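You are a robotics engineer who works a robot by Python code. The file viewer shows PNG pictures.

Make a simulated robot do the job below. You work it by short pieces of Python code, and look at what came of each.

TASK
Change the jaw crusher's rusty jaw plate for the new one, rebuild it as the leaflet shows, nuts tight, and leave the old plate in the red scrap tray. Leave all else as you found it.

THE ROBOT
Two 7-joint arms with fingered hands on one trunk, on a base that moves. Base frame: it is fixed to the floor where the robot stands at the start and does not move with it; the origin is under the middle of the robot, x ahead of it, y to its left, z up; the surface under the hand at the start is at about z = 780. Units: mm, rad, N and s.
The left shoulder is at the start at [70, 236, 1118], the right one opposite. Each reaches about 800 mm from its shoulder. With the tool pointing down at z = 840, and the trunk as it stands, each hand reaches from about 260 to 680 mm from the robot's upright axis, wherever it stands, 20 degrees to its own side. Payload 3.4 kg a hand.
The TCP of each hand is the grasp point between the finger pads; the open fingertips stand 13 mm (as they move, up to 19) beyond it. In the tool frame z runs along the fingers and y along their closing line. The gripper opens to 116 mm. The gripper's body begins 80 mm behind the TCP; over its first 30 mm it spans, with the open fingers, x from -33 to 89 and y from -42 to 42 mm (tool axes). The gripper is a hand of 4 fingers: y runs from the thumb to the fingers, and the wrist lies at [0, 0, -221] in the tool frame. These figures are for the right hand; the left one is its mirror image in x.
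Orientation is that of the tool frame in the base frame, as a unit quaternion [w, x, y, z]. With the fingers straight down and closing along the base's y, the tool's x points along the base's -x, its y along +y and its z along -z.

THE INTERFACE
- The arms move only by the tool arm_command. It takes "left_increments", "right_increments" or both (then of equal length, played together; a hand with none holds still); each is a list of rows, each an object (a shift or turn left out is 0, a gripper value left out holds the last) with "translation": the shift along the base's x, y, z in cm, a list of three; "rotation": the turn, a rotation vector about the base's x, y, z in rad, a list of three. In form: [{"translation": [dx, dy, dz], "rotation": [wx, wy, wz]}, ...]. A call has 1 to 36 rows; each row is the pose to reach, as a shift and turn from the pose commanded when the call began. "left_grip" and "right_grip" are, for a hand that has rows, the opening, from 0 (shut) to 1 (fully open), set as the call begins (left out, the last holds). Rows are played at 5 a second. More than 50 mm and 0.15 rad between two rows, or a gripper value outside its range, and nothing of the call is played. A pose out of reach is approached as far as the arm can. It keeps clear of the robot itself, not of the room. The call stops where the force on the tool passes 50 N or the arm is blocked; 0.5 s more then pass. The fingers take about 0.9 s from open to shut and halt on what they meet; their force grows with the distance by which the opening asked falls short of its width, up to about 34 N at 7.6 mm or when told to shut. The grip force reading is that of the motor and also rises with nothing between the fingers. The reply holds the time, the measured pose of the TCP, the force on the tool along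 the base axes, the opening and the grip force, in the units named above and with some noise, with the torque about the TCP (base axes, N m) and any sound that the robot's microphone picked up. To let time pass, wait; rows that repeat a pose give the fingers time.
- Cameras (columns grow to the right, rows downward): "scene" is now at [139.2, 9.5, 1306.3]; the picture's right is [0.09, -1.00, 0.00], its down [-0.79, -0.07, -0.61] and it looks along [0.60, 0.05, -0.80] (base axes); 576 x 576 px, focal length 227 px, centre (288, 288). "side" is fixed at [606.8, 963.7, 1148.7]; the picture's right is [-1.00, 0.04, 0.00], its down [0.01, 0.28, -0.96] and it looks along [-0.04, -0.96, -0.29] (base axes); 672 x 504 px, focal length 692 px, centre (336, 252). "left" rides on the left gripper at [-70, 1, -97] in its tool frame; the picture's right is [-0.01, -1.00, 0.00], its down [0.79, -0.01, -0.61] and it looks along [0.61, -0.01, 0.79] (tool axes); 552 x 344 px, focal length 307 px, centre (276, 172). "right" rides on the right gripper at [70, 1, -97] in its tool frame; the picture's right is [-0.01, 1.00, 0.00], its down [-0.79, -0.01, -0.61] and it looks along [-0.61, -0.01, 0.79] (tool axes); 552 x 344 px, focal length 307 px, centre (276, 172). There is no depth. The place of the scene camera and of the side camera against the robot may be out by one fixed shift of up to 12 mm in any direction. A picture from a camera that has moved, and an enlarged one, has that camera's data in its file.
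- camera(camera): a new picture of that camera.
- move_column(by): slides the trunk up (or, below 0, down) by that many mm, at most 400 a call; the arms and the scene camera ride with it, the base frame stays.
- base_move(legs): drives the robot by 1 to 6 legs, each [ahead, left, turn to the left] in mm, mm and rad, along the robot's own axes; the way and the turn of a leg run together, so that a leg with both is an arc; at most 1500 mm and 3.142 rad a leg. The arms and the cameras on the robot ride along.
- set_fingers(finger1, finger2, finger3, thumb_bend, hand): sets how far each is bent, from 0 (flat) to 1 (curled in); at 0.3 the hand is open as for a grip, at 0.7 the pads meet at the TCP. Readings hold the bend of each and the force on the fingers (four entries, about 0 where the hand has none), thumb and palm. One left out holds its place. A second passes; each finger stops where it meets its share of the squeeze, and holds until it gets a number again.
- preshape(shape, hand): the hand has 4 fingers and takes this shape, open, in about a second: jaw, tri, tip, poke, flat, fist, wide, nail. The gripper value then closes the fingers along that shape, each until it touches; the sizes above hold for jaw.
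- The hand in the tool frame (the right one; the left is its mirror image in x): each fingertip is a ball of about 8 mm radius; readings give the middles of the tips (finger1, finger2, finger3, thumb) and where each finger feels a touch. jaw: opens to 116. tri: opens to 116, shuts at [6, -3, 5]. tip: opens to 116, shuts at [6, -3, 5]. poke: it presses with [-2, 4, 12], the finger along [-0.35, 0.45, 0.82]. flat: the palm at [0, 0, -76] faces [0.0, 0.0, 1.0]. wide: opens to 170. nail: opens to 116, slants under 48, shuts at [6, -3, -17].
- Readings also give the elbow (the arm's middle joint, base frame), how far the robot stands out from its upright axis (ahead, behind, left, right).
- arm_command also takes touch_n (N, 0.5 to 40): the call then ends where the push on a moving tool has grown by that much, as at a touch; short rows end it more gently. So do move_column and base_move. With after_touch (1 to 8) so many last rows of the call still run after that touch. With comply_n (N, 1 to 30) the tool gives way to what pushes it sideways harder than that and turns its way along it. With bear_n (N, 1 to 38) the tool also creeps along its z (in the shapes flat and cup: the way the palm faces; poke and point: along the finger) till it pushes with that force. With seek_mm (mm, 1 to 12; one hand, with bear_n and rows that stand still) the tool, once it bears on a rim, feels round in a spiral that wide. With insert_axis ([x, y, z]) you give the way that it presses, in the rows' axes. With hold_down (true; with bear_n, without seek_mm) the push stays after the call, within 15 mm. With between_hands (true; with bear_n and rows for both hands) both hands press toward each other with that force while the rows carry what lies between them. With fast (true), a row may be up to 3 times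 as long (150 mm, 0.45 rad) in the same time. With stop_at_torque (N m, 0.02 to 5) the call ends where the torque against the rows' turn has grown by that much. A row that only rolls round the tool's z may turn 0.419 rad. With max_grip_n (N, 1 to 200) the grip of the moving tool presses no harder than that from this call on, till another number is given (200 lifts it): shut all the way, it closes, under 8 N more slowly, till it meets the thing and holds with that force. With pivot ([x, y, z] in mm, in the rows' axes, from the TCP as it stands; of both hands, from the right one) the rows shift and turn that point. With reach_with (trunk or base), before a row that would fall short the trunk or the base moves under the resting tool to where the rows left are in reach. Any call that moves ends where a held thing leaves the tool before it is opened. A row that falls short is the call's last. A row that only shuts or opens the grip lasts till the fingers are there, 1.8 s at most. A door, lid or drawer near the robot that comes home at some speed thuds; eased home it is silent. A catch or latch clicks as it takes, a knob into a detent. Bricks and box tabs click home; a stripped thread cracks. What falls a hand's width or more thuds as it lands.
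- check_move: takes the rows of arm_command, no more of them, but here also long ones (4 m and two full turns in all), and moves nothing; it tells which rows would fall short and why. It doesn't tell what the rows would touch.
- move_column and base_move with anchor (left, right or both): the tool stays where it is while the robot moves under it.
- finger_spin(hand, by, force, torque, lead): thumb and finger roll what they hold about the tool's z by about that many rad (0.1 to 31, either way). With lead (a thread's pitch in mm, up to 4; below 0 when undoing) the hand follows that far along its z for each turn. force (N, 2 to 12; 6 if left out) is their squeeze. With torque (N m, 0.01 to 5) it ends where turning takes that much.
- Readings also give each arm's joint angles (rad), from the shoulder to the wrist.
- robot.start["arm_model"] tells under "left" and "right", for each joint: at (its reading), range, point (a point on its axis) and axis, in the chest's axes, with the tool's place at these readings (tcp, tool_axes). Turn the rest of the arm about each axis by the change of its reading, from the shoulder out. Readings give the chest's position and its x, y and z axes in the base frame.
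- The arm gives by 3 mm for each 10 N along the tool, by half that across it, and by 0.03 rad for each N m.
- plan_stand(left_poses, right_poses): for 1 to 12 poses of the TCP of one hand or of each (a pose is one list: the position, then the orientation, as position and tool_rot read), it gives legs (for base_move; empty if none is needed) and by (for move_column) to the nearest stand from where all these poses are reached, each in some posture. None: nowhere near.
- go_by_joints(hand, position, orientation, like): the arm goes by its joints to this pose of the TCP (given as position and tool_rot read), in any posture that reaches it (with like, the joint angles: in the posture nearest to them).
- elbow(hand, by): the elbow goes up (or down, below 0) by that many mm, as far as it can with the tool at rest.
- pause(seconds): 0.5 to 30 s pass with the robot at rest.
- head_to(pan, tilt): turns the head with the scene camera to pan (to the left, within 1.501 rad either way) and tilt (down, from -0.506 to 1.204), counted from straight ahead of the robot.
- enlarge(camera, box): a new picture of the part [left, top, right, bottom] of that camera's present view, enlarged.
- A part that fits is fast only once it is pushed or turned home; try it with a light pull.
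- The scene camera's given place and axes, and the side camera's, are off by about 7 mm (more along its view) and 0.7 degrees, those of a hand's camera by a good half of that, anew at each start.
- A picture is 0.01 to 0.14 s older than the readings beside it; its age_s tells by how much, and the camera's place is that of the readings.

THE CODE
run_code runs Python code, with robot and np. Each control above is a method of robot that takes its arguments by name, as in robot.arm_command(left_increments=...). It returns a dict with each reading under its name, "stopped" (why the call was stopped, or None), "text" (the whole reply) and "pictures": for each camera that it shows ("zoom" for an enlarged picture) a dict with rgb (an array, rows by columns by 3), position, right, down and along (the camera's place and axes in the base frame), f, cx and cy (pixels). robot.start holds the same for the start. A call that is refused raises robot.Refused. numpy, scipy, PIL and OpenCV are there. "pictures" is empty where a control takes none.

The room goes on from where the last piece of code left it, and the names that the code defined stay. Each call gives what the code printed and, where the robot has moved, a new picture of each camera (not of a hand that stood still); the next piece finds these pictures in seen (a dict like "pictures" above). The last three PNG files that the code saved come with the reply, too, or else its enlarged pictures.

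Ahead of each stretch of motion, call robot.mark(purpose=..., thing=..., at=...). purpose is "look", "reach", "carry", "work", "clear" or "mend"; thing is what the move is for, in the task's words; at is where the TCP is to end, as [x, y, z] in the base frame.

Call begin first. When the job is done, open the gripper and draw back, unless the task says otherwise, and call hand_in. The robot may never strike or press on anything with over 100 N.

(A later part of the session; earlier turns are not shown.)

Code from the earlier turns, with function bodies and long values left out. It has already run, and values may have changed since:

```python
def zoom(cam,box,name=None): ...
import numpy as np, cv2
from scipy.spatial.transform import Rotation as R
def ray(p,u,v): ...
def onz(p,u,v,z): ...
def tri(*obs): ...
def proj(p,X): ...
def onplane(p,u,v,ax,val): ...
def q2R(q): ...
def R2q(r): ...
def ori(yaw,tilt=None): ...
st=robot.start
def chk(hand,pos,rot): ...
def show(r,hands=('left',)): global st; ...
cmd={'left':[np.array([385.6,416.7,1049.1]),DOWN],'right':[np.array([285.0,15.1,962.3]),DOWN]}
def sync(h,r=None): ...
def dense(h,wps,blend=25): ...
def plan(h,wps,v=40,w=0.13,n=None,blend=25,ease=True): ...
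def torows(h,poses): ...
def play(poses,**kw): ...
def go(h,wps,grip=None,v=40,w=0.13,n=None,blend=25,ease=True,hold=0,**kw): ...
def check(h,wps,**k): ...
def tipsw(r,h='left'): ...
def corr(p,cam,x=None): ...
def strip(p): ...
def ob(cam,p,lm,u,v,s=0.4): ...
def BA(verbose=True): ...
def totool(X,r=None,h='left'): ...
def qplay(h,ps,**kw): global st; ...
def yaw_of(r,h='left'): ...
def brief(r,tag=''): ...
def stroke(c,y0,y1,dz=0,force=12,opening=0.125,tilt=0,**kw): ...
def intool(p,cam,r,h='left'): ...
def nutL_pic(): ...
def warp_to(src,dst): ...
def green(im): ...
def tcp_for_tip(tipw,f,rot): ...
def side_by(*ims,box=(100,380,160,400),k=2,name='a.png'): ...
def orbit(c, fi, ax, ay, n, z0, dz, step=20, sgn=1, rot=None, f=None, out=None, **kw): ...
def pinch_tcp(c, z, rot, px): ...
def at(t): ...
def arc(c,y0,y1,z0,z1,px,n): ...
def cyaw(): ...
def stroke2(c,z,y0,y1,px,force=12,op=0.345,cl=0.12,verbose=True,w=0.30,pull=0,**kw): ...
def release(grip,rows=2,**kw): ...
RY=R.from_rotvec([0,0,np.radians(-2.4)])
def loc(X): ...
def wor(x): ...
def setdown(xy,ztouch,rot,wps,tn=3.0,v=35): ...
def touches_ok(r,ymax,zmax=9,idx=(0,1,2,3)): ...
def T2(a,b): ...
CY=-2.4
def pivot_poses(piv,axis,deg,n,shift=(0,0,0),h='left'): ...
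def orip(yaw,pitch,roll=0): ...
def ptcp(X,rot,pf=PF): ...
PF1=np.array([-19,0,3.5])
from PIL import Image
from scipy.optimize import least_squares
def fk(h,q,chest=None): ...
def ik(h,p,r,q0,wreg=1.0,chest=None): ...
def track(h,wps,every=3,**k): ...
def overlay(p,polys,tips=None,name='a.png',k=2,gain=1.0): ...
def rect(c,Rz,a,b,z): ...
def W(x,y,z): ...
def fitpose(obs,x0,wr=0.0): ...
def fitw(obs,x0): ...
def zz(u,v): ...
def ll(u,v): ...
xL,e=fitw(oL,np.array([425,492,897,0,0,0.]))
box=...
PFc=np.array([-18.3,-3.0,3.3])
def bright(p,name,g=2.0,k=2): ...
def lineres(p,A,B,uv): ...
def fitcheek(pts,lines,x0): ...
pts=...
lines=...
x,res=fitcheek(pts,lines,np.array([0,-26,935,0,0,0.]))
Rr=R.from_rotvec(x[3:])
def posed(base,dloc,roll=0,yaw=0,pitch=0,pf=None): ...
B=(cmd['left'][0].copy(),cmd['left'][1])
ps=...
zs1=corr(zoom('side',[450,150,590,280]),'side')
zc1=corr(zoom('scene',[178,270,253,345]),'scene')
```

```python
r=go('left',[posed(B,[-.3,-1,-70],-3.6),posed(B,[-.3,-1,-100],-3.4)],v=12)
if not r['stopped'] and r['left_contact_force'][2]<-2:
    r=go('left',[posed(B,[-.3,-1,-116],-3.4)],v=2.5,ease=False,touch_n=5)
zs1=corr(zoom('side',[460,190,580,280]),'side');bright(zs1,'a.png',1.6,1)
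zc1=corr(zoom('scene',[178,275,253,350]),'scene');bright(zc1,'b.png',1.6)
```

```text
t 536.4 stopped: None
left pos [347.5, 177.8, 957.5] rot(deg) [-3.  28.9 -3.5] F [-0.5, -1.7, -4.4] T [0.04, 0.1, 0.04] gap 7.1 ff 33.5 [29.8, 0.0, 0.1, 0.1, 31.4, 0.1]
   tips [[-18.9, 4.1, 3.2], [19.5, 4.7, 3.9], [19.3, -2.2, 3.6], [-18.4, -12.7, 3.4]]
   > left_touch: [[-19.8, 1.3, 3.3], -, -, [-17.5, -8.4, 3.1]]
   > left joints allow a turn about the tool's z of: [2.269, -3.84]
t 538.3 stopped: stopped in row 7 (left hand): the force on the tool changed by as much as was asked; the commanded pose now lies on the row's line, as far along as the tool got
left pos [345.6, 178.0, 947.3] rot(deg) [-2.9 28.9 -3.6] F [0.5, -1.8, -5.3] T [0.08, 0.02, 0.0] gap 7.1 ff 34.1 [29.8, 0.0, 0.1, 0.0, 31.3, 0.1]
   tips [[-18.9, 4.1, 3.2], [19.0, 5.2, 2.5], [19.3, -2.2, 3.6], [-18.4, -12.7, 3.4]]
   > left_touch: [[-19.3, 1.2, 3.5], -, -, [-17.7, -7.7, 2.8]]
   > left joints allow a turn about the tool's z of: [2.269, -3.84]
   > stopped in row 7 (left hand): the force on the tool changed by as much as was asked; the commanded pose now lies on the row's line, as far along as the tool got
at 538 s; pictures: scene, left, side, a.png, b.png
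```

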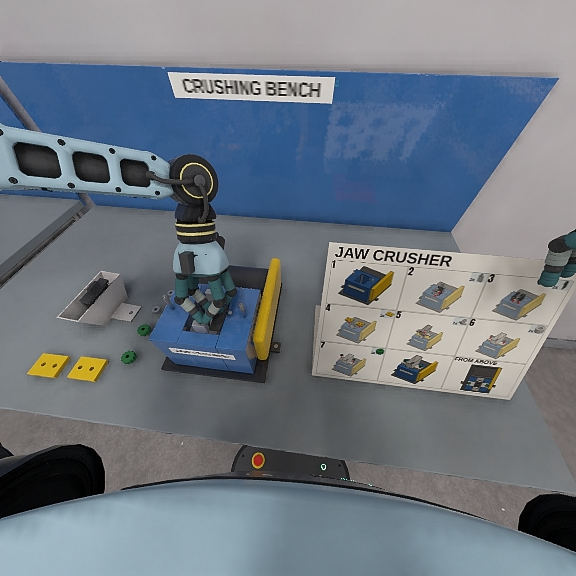

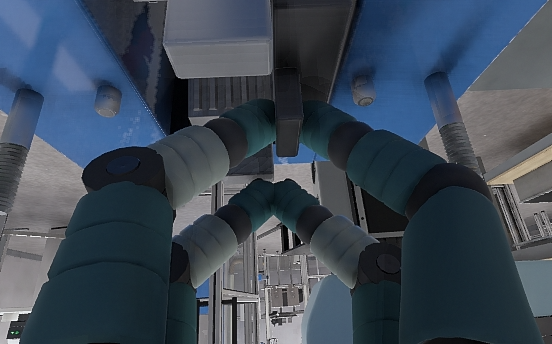

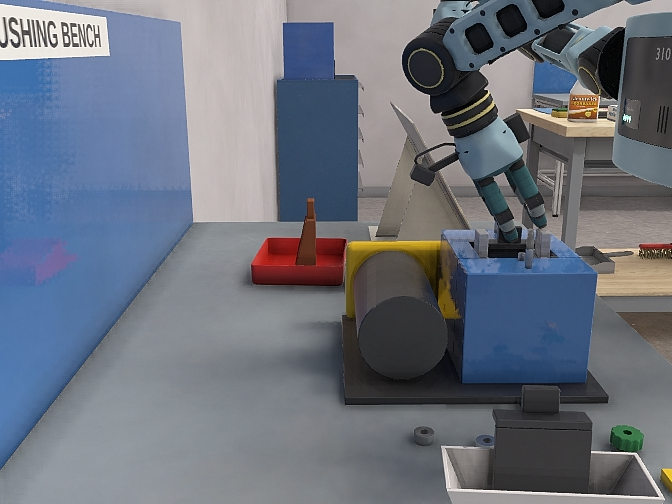

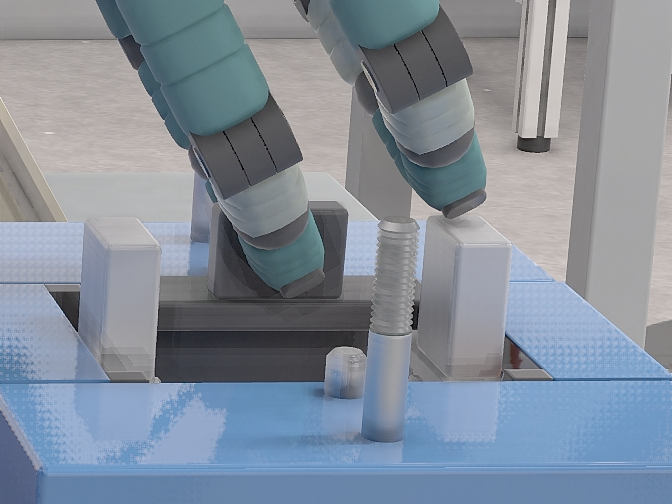

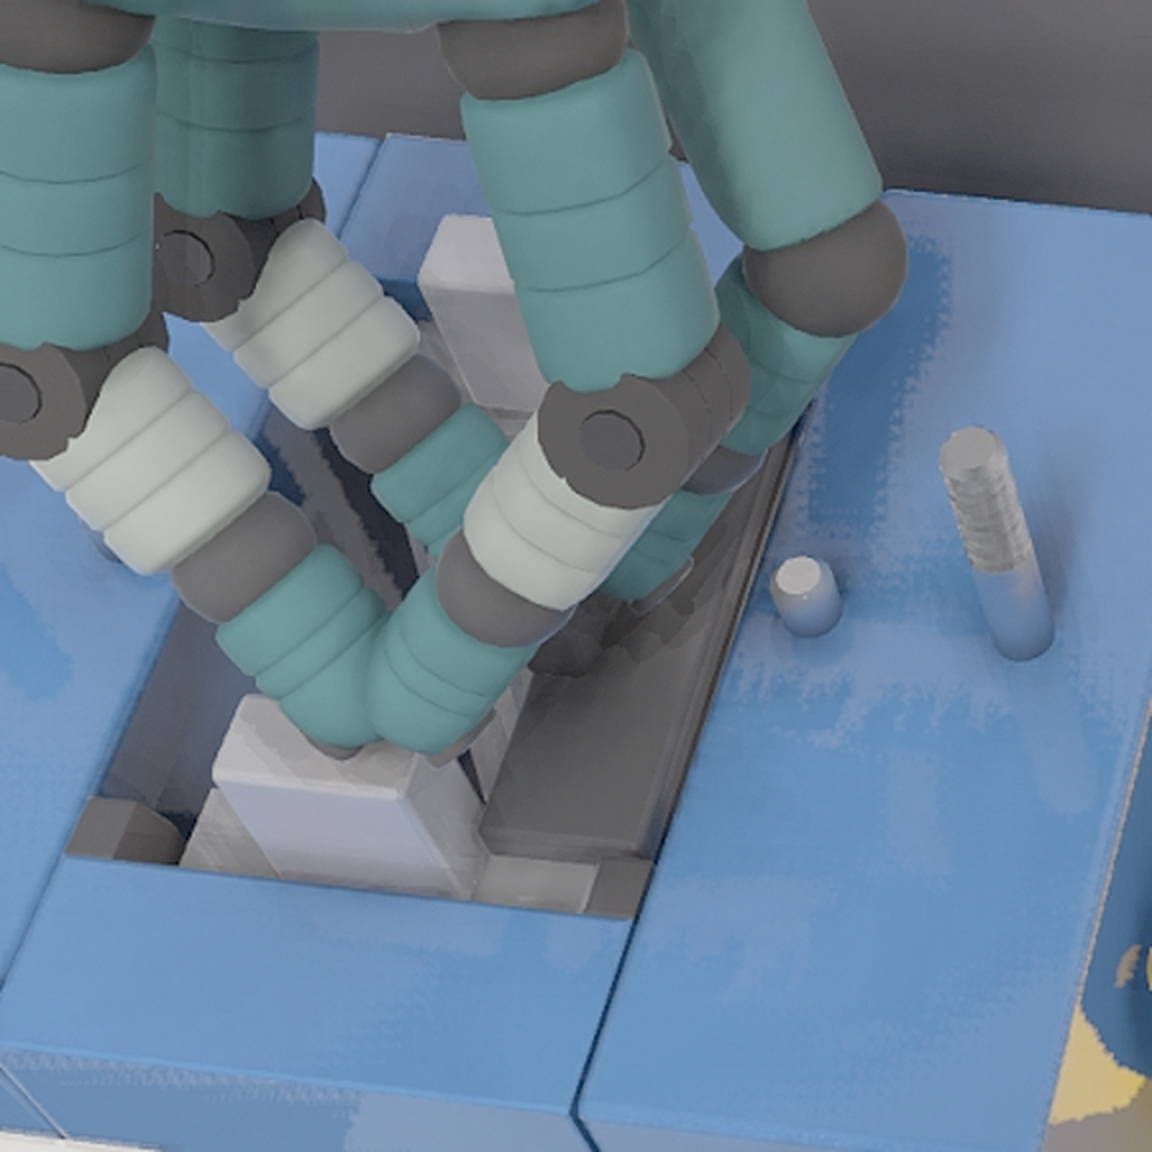

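```python
robot.mark(purpose='clear',thing='right cheek plate',at=[350,185,1000])
r=release(0.17,rows=2)
zs=corr(zoom('side',[480,370,620,475]),'side');overlay(zs,[box(xL)],None,'a.png',gain=1.4,k=1)
RtL=R.from_rotvec(xL[3:]);PrL=xL[:3]+RtL.apply([0,0,-8.5])
p0,r0=cmd['left']
for pit in (33,31,29):
    RC=orip(-2.2,pit,8);gC=ptcp(PrL,RC,PF1)
    w=[(p0+[4,2,55],r0,25),(np.array([385,340,1010.]),orip(-2.3,pit,3),70),(gC+[0,-25,70],RC,35),(gC+[0,-3.5,26],RC)]
    c=check('left',w+[(gC,RC)],v=45,w=0.15);print(pit,gC,c.split('\n')[0])
    if 'every row' in c: break
zs1=corr(zoom('side',[460,190,580,280]),'side');bright(zs1,'b.png',1.6,1)
```

```text
release t 539.6 [345.5 177.9 947. ] yaw -2.6 F [-0.5, -1.5, 3.7] T [0.09, 0.06, 0.01] gap 21.1 [0.0, 4.1, 0.0, 0.0, 0.0, 0.0]   
release t 540.4 [345.8 176.5 948.5] yaw -2.8 F [1.4, -0.3, 5.6] T [0.12, 0.1, -0.02] gap 20.2 [0.1, 6.3, 0.1, 0.0, 0.0, 0.0]   
33 [410.1 490.8 901.1] every row is in reach
at 540 s; pictures: scene, left, side, a.png, b.png
```

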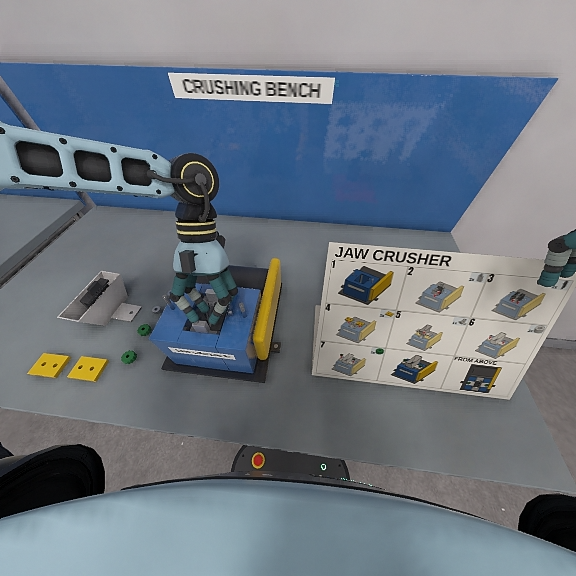

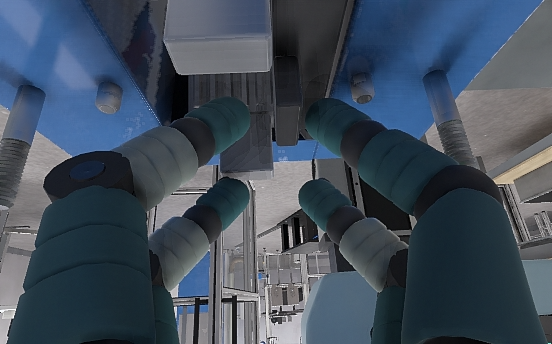

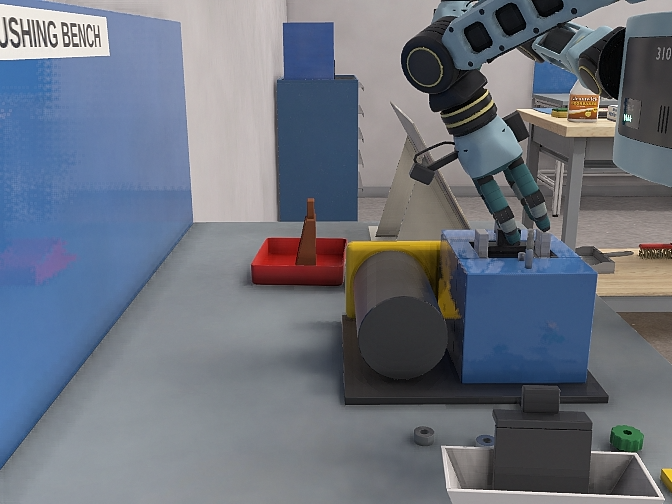

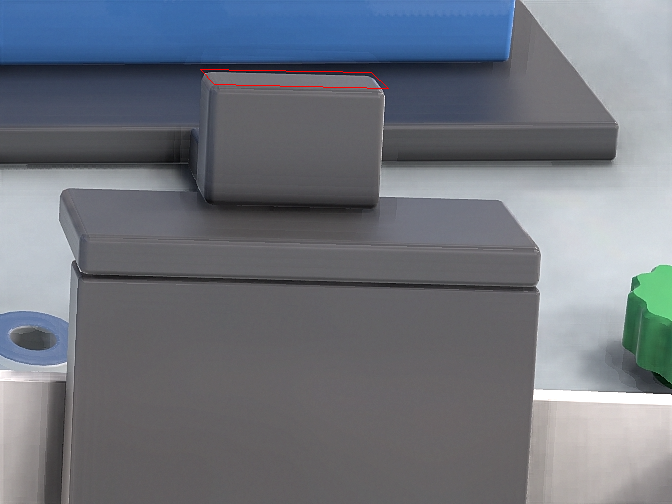

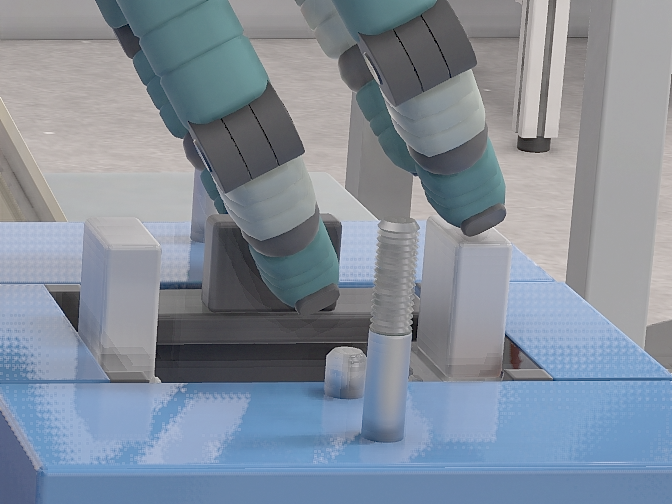

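```python
robot.mark(purpose='reach',thing='left cheek plate',at=[float(x) for x in gC])
r=go('left',w,v=38)
print(r['left_joint angles'],cmd['left'][0])
zl=corr(zoom('left',[170,0,390,170]),'left');overlay(zl,[box(xL)],tipsw(st),'a.png',gain=1.8)
zs=corr(zoom('side',[480,340,620,445]),'side');overlay(zs,[box(xL)],tipsw(st),'b.png',gain=1.4)
zoom('scene',[175,275,255,355],'c.png')
print(RtL.inv().apply(tipsw(st)-xL[:3]))
```

```text
t 543.7 stopped: None
left pos [410.4, 485.6, 929.6] rot(deg) [ 8.5 33.   0.2] F [-0.3, -0.1, 0.1] T [0.0, -0.02, -0.02] gap 20.0 ff 0.0 [0.0, 0.0, 0.0, 0.0, 0.0, 0.0]
   tips [[-19.0, 16.8, 5.1], [19.3, 18.0, 3.8], [19.0, -17.2, 4.6], [-19.1, -18.4, 5.0]]
   > left joints allow a turn about the tool's z of: [1.396, -4.712]
[-0.955, 2.297, 0.443, 1.206, -1.068, 1.758, -1.552] [410.1 487.3 927.1]
[[  0.5  16.3  18.7]
 [-30.2  18.1  41.7]
 [-30.5 -17.1  41.6]
 [  0.4 -18.9  19.5]]
at 544 s; pictures: scene, left, side, a.png, b.png, c.png
```

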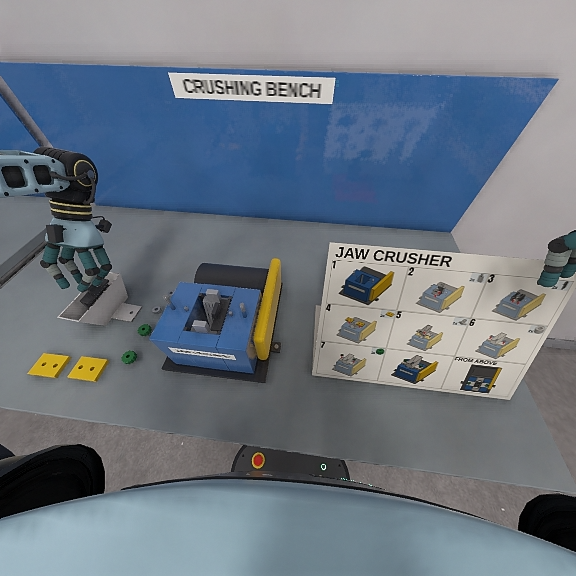

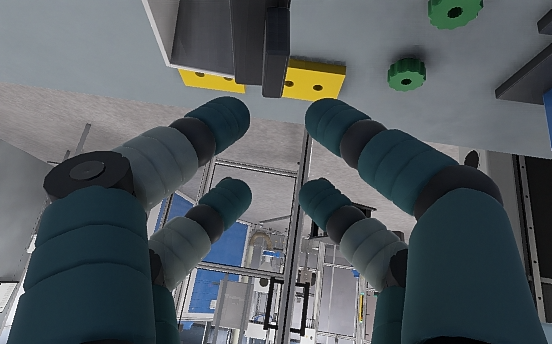

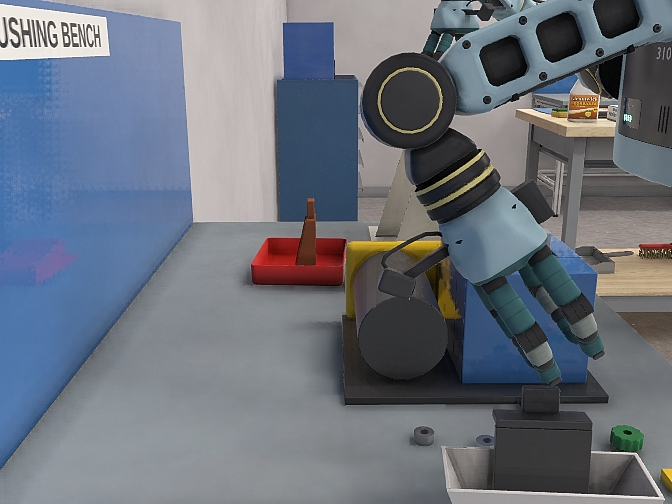

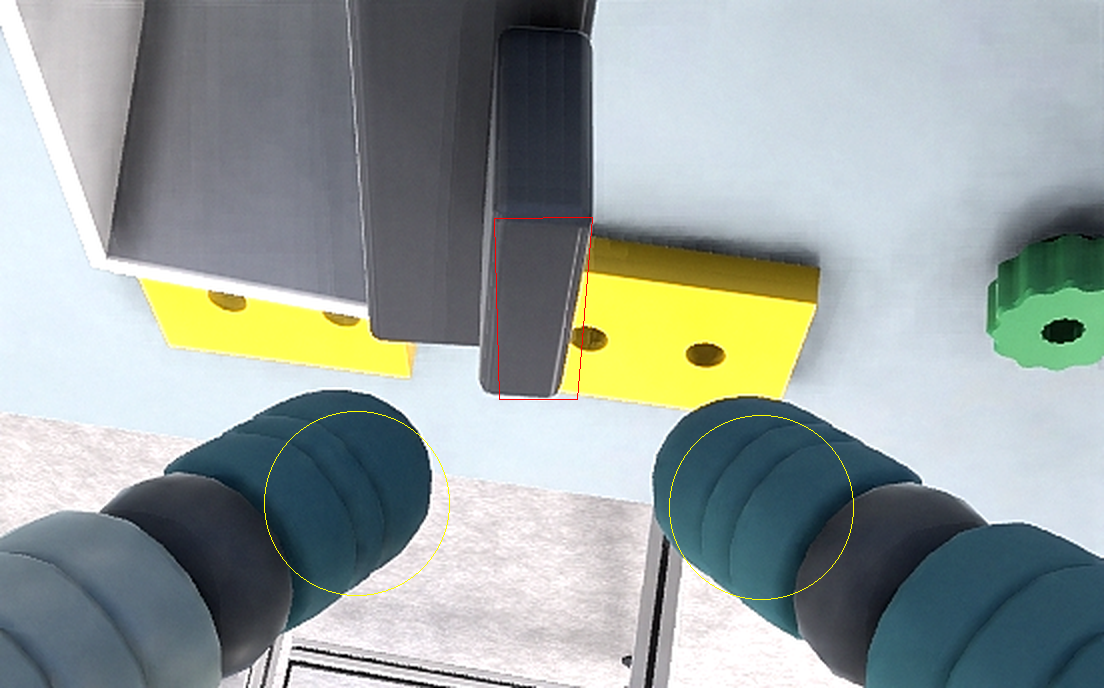

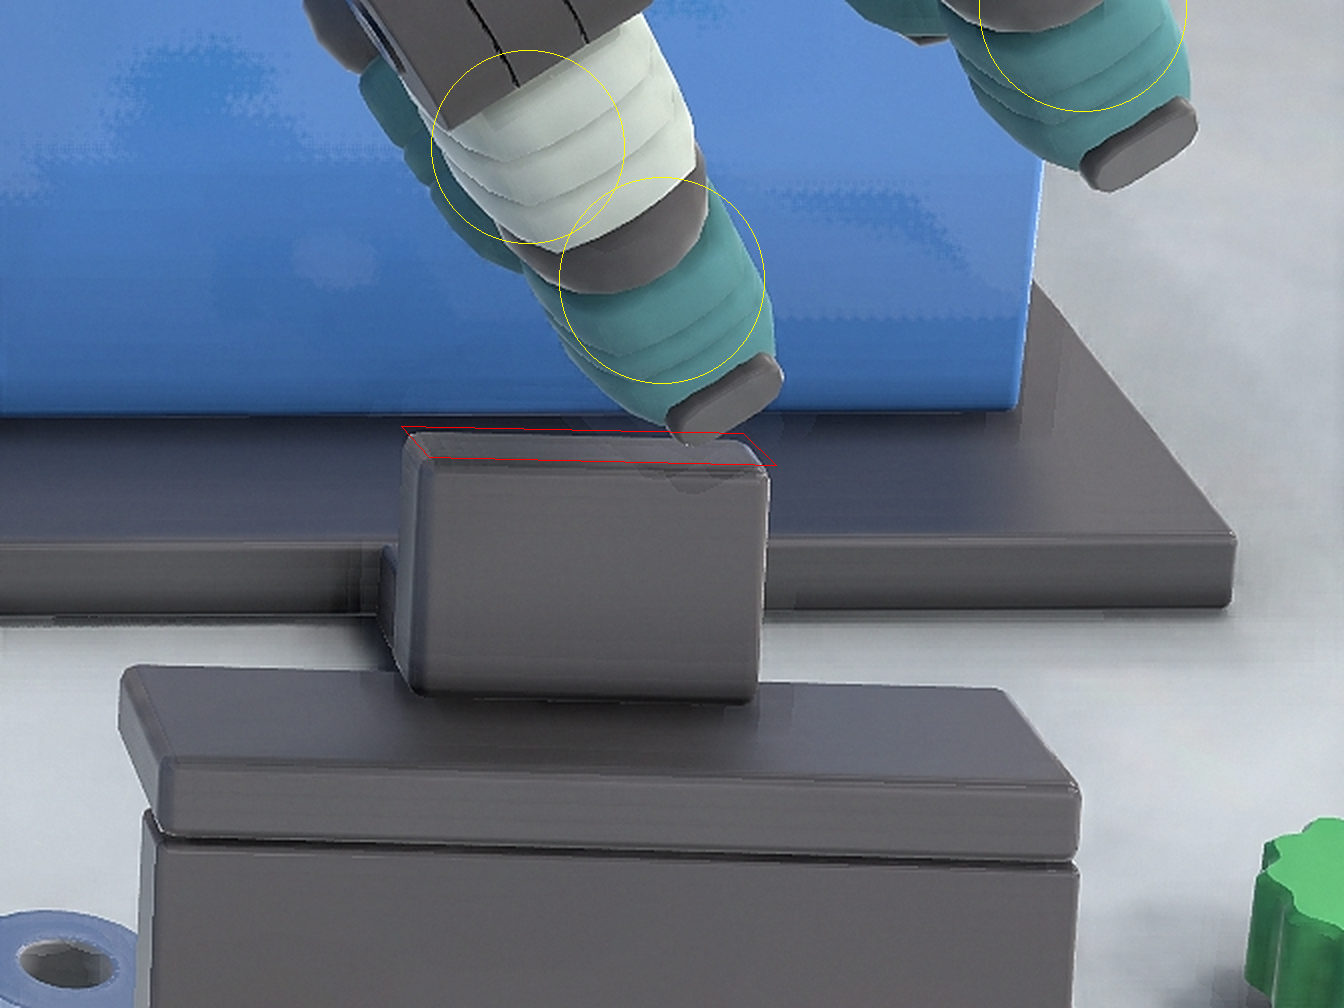

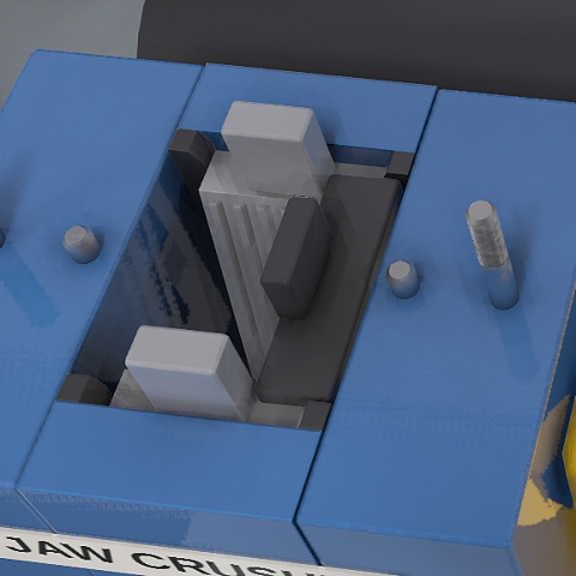

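```python
RC=orip(-6.0,33,8);gC=ptcp(PrL+[0,1.0,0],RC,PF1)
r=go('left',[(gC+[0,-1.5,12],RC,5),(gC,RC)],v=8)
zl=corr(zoom('left',[170,20,390,190]),'left');overlay(zl,[box(xL)],None,'a.png',gain=1.8,k=1)
zs=corr(zoom('side',[480,340,620,445]),'side');overlay(zs,[box(xL)],tipsw(st),'b.png',gain=1.4,k=1)
print(RtL.inv().apply(tipsw(st)-xL[:3]))
```

```text
t 545.2 stopped: None
left pos [408.0, 494.1, 902.5] rot(deg) [ 9.5 32.5 -3.3] F [0.8, 0.4, 1.2] T [0.0, 0.01, -0.01] gap 20.0 ff 0.0 [0.0, 0.0, 0.0, 0.1, 0.1, 0.0]
   tips [[-19.0, 16.8, 5.1], [19.3, 18.0, 3.8], [19.0, -17.2, 4.6], [-19.1, -18.4, 5.0]]
   > left joints allow a turn about the tool's z of: [1.396, -4.712]
[[ -1.9  19.4  -9.1]
 [-32.7  23.1  13.4]
 [-35.2 -12.   13.3]
 [ -4.1 -15.7  -8.3]]
at 545 s; pictures: scene, left, side, a.png, b.png
```

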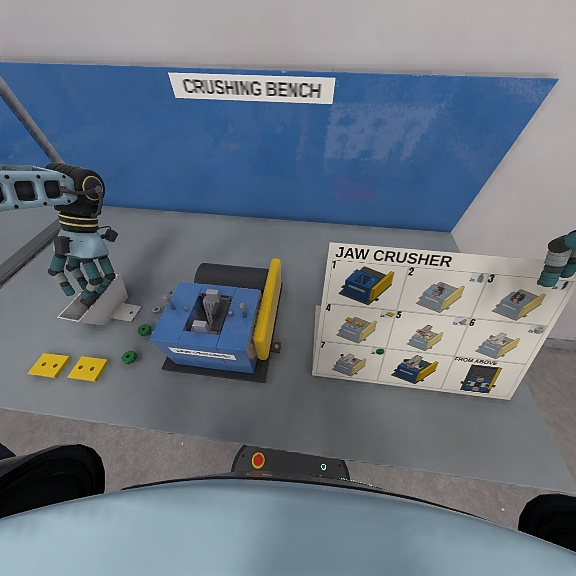

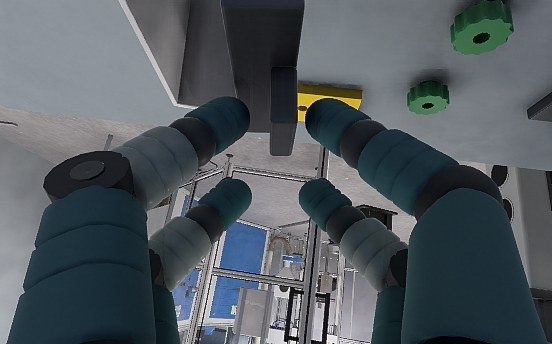

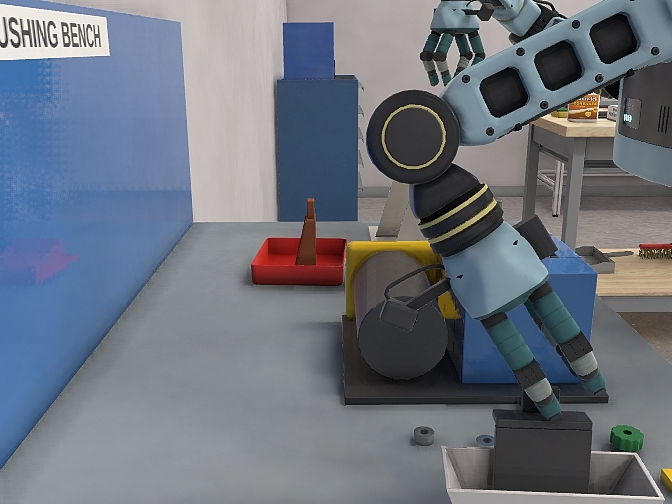

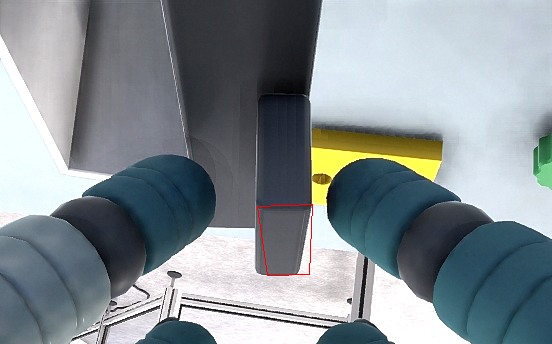

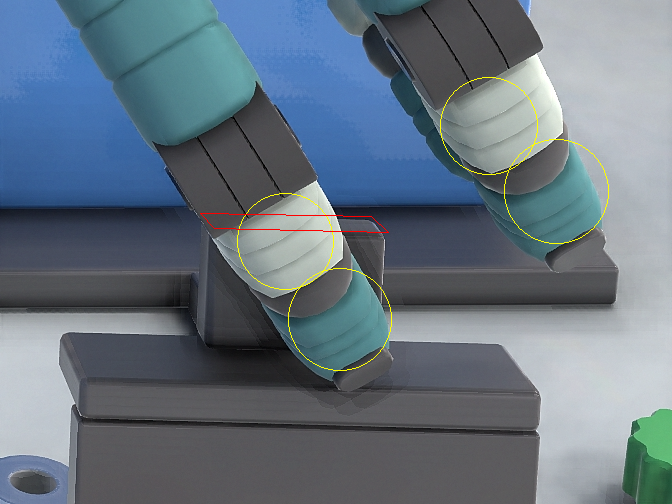

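```python
p0,r0=cmd['left'];t=p0+[2.0,-2.0,0.3]
r=qplay('left',[(t,r0)]);brief(r)
r=qplay('left',[(t,r0)]*4,left_grip=0.0,max_grip_n=200);brief(r);print(r.get('left_touch'),r['left_finger_force'],r['left_fingertips'])
CH1=zoom('left',[170,20,390,190],'a.png')
tc=r.get('left_touch')
if tc and tc[0] and tc[3] and min(r['left_finger forces'][0],r['left_finger forces'][4])>15:
    PFc=(np.array(tc[0])+tc[3])/2
    RCI=orip(CY,33,3.5)
    seatCL=ptcp(W(0,17,930),RCI,PFc)
    robot.mark(purpose='carry',thing='left cheek plate',at=[float(x) for x in seatCL])
    r=go('left',[(t+[0,-3,60],r0)],v=14)
    zoom('side',[430,330,672,504],'b.png')
```

```text
t 545.8 [411.9 490.8 902. ] yaw -5.8 F [-0.5, 0.3, -0.3] T [0.0, -0.06, 0.01] gap 20.0 [0.0, 0.0, 0.1, 0.0, 0.0, 0.0]   
 t 548.1 [411.8 490.9 902. ] yaw -5.8 F [0.0, 0.4, 0.1] T [0.02, 0.0, -0.01] gap 2.6 [31.9, 0.0, 0.1, 0.1, 32.0, 0.1]   
[[-18.7, 5.2, 3.5], None, None, [-18.3, -3.8, 3.7]] 33.9 [[-18.9, 9.5, 3.7], [19.0, 4.3, 3.4], [18.7, -4.2, 3.4], [-18.9, -8.6, 4.1]]
t 549.9 stopped: None
left pos [414.1, 487.7, 961.9] rot(deg) [ 9.2 32.7 -3.3] F [-1.0, -0.5, -5.6] T [-0.05, 0.07, -0.04] gap 2.6 ff 33.2 [32.6, 0.1, 0.0, 0.0, 32.8, 0.0]
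   tips [[-18.9, 9.5, 3.7], [19.0, 4.3, 3.4], [18.7, -4.2, 3.4], [-18.3, -8.4, 3.9]]
   > left_touch: [[-17.6, 5.1, 4.5], -, -, [-18.8, -4.2, 4.1]]
   > left joints allow a turn about the tool's z of: [1.396, -4.712]
at 550 s; pictures: scene, left, side, a.png, b.png
```

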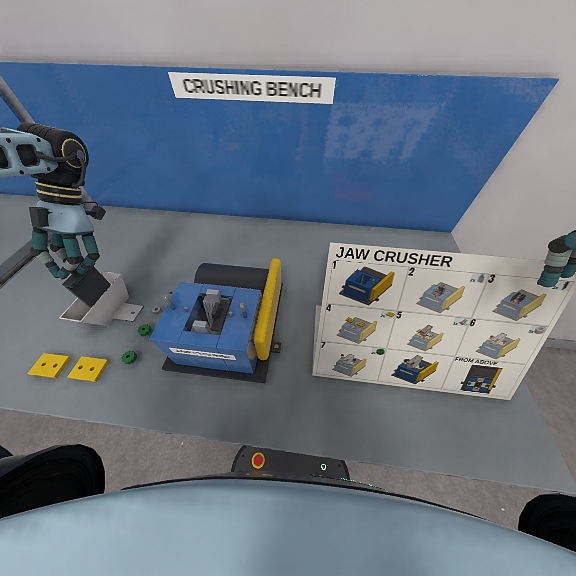

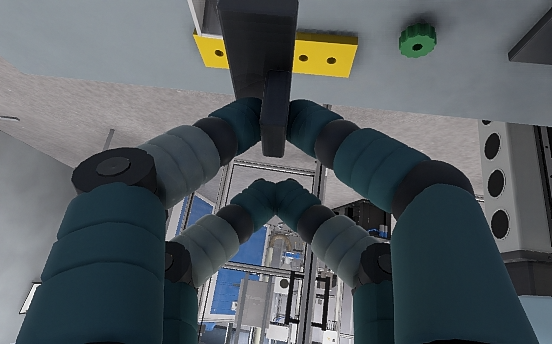

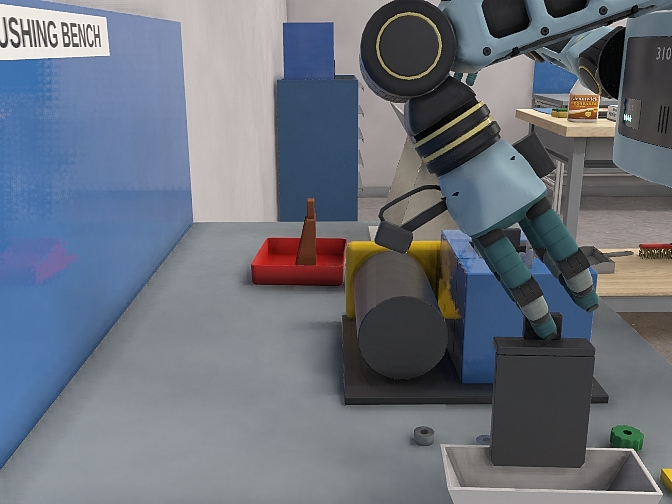

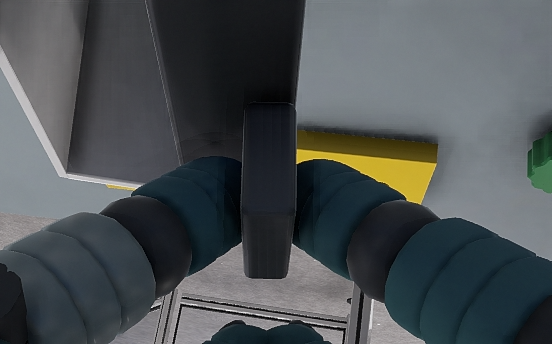

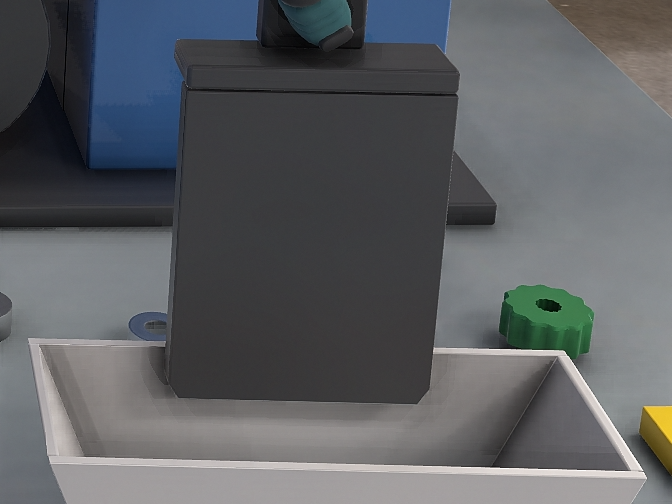

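```python
p0,r0=cmd['left']
w=[(p0+[-4,-10,95],r0,35),(np.array([372,345,1108.]),orip(-4,33,5),50),(ptcp(W(0,17,1092),RCI,PFc),RCI,25),(ptcp(W(0,17,1046),RCI,PFc),RCI)]
c=check('left',w+[(seatCL,RCI)]);print(c)
if 'every row' in c: r=go('left',w,v=32)
zs1=corr(zoom('side',[450,135,590,265]),'side');bright(zs1,'a.png',1.6)
zc1=corr(zoom('scene',[160,258,240,338]),'scene');bright(zc1,'b.png',1.6)
```

```text
every row is in reach
left fingertips at the last pose, as now bent (base frame): [[362.0, 216.0, 930.0], [331.0, 211.0, 951.0], [330.0, 203.0, 950.0], [361.0, 199.0, 930.0]]
t 554.2 stopped: None
left pos [347.3, 206.4, 1060.1] rot(deg) [ 4.5 32.6 -1.3] F [-0.5, -0.2, -6.3] T [-0.04, 0.07, 0.01] gap 2.6 ff 34.2 [33.2, 0.0, 0.0, 0.0, 32.9, 0.0]
   tips [[-18.9, 9.5, 3.7], [19.0, 4.3, 3.4], [18.7, -4.2, 3.4], [-18.3, -8.4, 3.9]]
   > left_touch: [[-17.5, 5.6, 4.3], -, -, [-17.8, -3.8, 4.4]]
   > left joints allow a turn about the tool's z of: [2.269, -3.84]
at 554 s; pictures: scene, left, side, a.png, b.png
```

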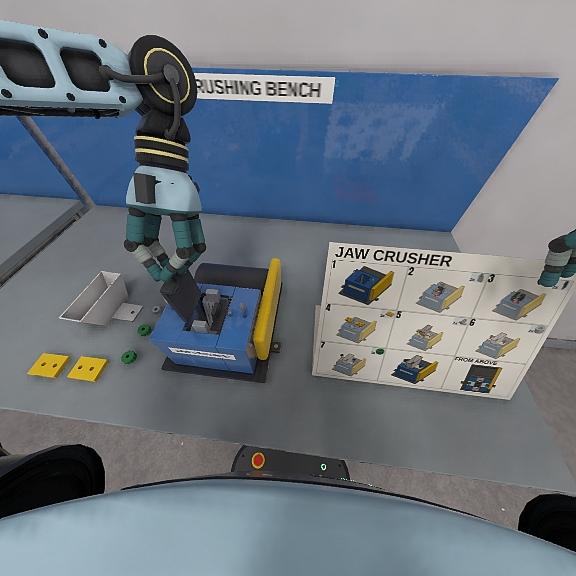

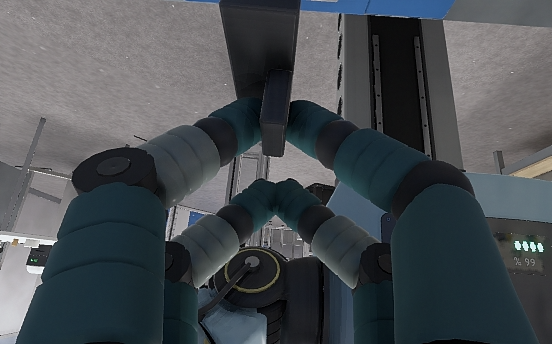

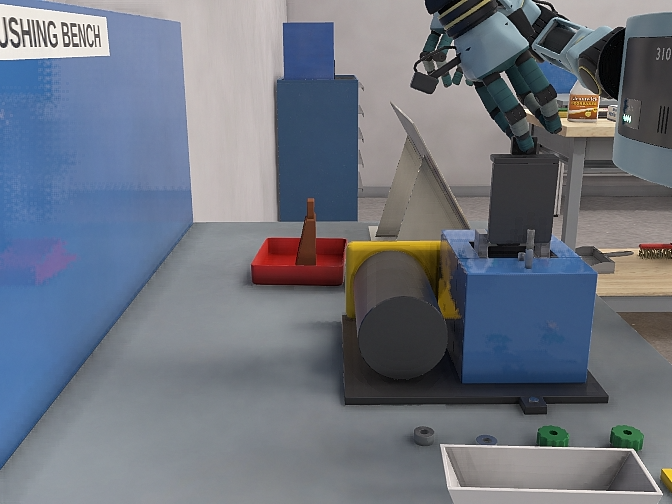

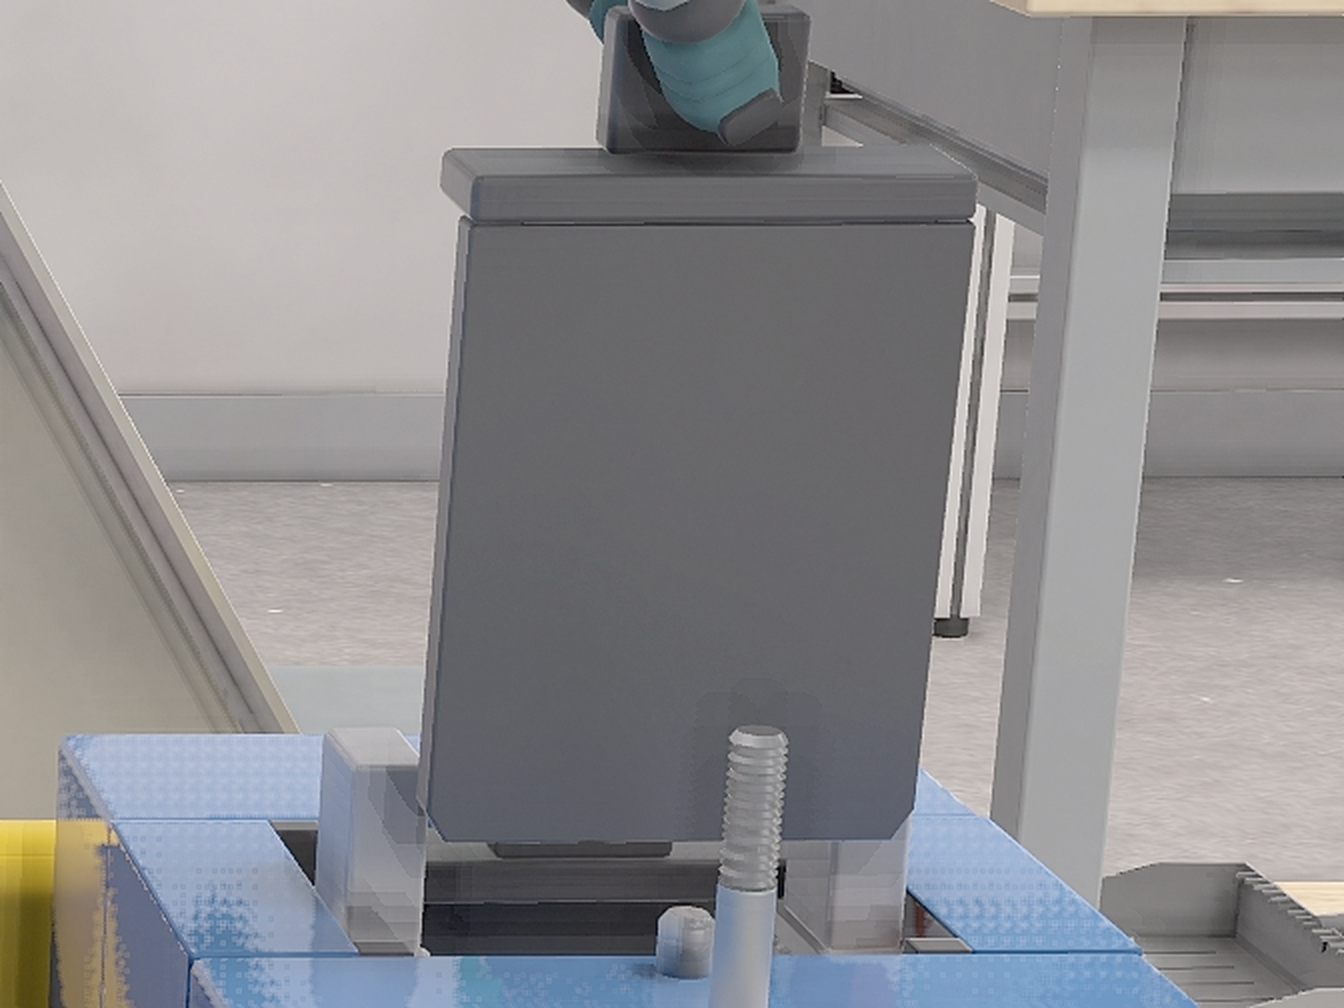

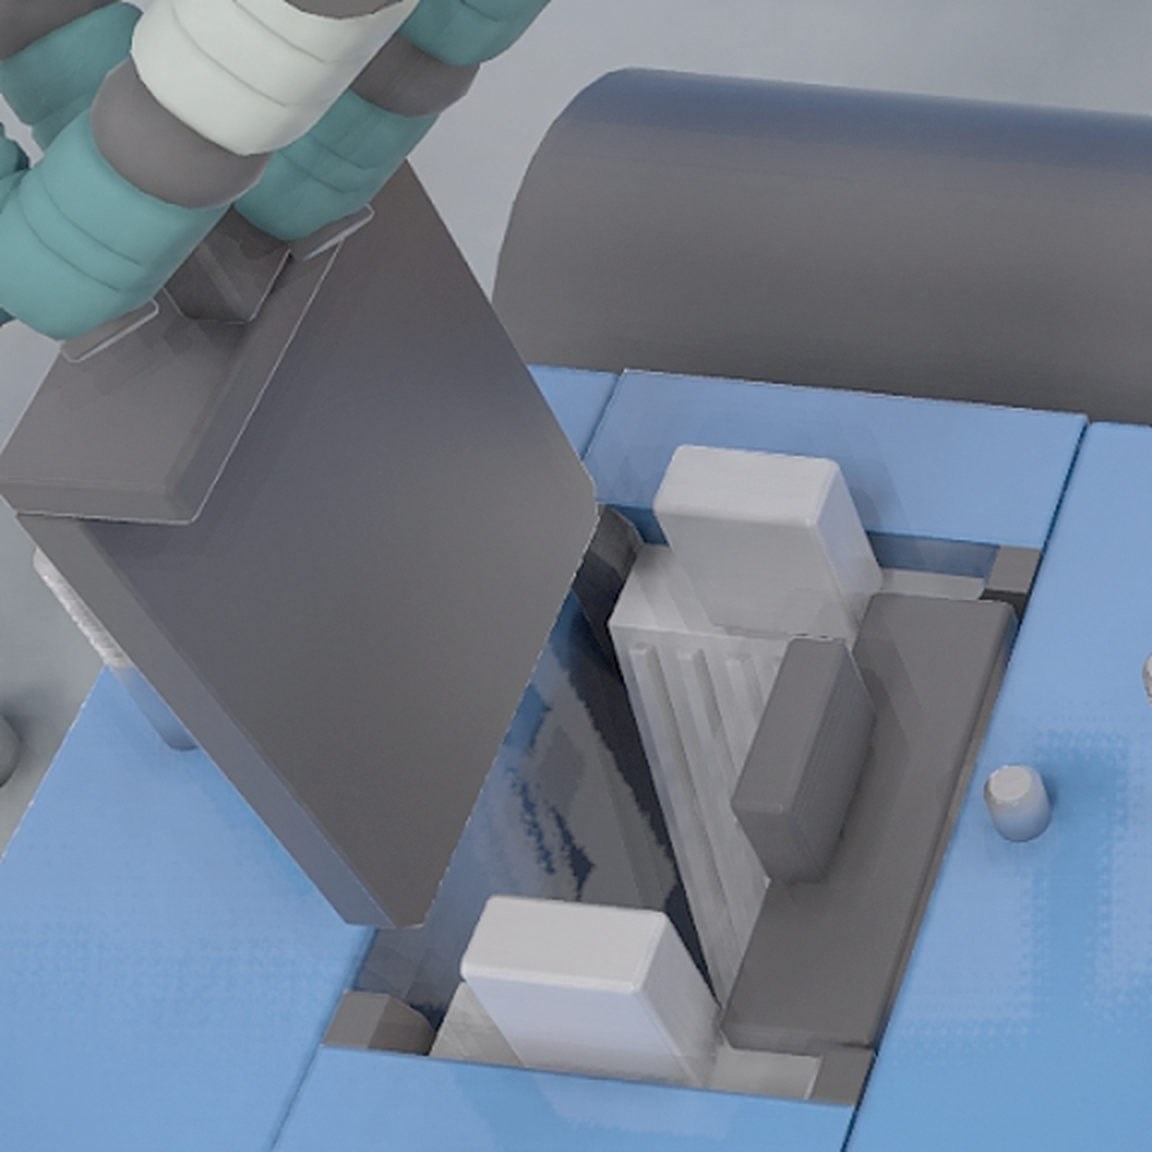

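```python
pts=[(zc1,(-35.5,3.5,92.5),zz(17,515)),(zc1,(-35.5,-18,92.5),zz(193,522)),(zs1,(35.5,3.5,92.5),zz(471,223)),(zs1,(-35.5,3.5,92.5),zz(973,222))]
lines=[(zc1,(-35.5,3.5,0),(-35.5,3.5,90),zz(343,920)),(zc1,(35.5,-3.5,0),(35.5,-3.5,90),zz(588,478)),(zc1,(35.5,-3.5,0),(35.5,-3.5,90),zz(420,180)),(zc1,(-30,-3.5,0),(30,-3.5,0),zz(588,538)),(zc1,(-30,-3.5,0),(30,-3.5,0),zz(440,893)),
       (zs1,(35.5,3.5,0),(35.5,3.5,90),zz(429,800)),(zs1,(-35.5,3.5,0),(-35.5,3.5,90),zz(914,800)),(zs1,(-30,3.5,0),(30,3.5,0),zz(460,841)),(zs1,(-30,3.5,0),(30,3.5,0),zz(880,840))]
x,res=fitcheek(pts,lines,np.array([0,30,935,0,0,0.]));print(x[:3],np.degrees(x[3:]),res)
Rr=R.from_rotvec(x[3:]);print('tab top',x[:3]+Rr.apply([0,-14,118.8]),'pinch reading',loc(np.array(st['left_position'])+q2R(st['left_tool_rot']).apply(PFc)),'cmd',loc(cmd['left'][0]+cmd['left'][1].apply(PFc)))
for n,uv in dict(nr=(857,1104),nl=(323,1046),fr=(1043,549),post_nl=(348,993)).items(): print(n,loc(onz(zc1,*zz(*uv),919)))
```

```text
[ -0.9  25.6 933.7] [-2.9  0.2  0.3] [-3.  -1.6  3.   1.4  0.4  0.1  0.4 -1.1 -1.5 -1.1  1.3 -1.4  1.6 -0.6  0.2  1.4  0.3]
tab top [  -0.4   17.5 1053.1] pinch reading [  -0.7   16.8 1047.1] cmd [   0.   17. 1046.]
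nr [-44.6 -35.7 919. ]
nl [-45.   36.4 919. ]
fr [ 44.4 -35.9 919. ]
post_nl [-37.2  36.2 919. ]
at 554 s; pictures: none, as the robot has not moved
```

```python
B=(cmd['left'][0].copy(),cmd['left'][1])
ps=[posed(B,[.4,0,-3.5],1.0,-.1),posed(B,[.7,0,-8],1.8,-.3),posed(B,[.7,0,-13],2.1,-.3),posed(B,[.7,0,-17.2],2.2,-.3),posed(B,[.7,.2,-17.7],3.3,-.3),posed(B,[.7,.3,-18.2],4.1,-.3),posed(B,[.7,.3,-21],4.1,-.3),posed(B,[.7,.3,-25],3.9,-.3),posed(B,[.7,.3,-30],3.6,-.3),posed(B,[.7,.3,-35],3.3,-.3)]
r=play({'left':ps},touch_n=4)
if not r['stopped'] and r['left_contact_force'][2]<-3:
    r=go('left',[posed(B,[.6,.1,-70],3.0,-.3),posed(B,[.6,0,-103],2.9,-.3)],v=12)
    if not r['stopped'] and r['left_contact_force'][2]<-2:
        r=go('left',[posed(B,[.6,0,-118],2.9,-.3)],v=2.5,ease=False,touch_n=5)
zs1=corr(zoom('side',[460,190,580,280]),'side');bright(zs1,'a.png',1.6,1)
zc1=corr(zoom('scene',[165,275,245,355]),'scene');bright(zc1,'b.png',1.6)
```

```text
t 556.7 stopped: None
left pos [349.0, 207.0, 1022.5] rot(deg) [ 7.6 32.8 -0.7] F [-0.3, -0.3, -4.7] T [-0.04, 0.04, -0.02] gap 2.6 ff 34.2 [32.8, 0.0, 0.1, 0.0, 32.9, 0.0]
   tips [[-18.9, 9.5, 3.7], [19.0, 4.3, 3.4], [18.7, -4.2, 3.4], [-19.0, -7.5, 4.2]]
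   > left_touch: [[-18.0, 5.1, 4.0], -, -, [-18.8, -4.2, 4.2]]
   > left joints allow a turn about the tool's z of: [2.443, -3.665]
t 558.8 stopped: None
left pos [348.7, 205.5, 956.0] rot(deg) [ 7.6 32.9 -0.8] F [-0.4, -0.9, -5.5] T [-0.04, 0.1, -0.02] gap 2.4 ff 34.0 [32.4, 0.1, 0.0, 0.0, 32.4, 0.0]
   tips [[-18.9, 9.5, 3.7], [19.0, 4.3, 3.4], [18.7, -4.2, 3.4], [-19.0, -7.5, 4.2]]
   > left_touch: [[-17.5, 4.6, 3.4], -, -, [-19.5, -4.2, 3.4]]
   > left joints allow a turn about the tool's z of: [2.269, -3.665]
t 560.5 stopped: stopped in row 6 (left hand): the force on the tool changed by as much as was asked; the commanded pose now lies on the row's line, as far along as the tool got
left pos [349.2, 204.8, 946.9] rot(deg) [ 7.3 32.8 -0.6] F [-0.3, 0.8, -4.2] T [-0.08, 0.06, 0.02] gap 2.4 ff 33.9 [32.6, 0.1, 0.0, 0.0, 33.6, 0.0]
   tips [[-18.9, 9.5, 3.7], [19.0, 4.3, 3.4], [18.7, -4.2, 3.4], [-19.0, -7.5, 4.2]]
   > left_touch: [[-18.2, 4.4, 3.7], -, -, [-19.3, -3.8, 3.9]]
   > left joints allow a turn about the tool's z of: [2.269, -3.665]
   > stopped in row 6 (left hand): the force on the tool changed by as much as was asked; the commanded pose now lies on the row's line, as far along as the tool got
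at 560 s; pictures: scene, left, side, a.png, b.png
```

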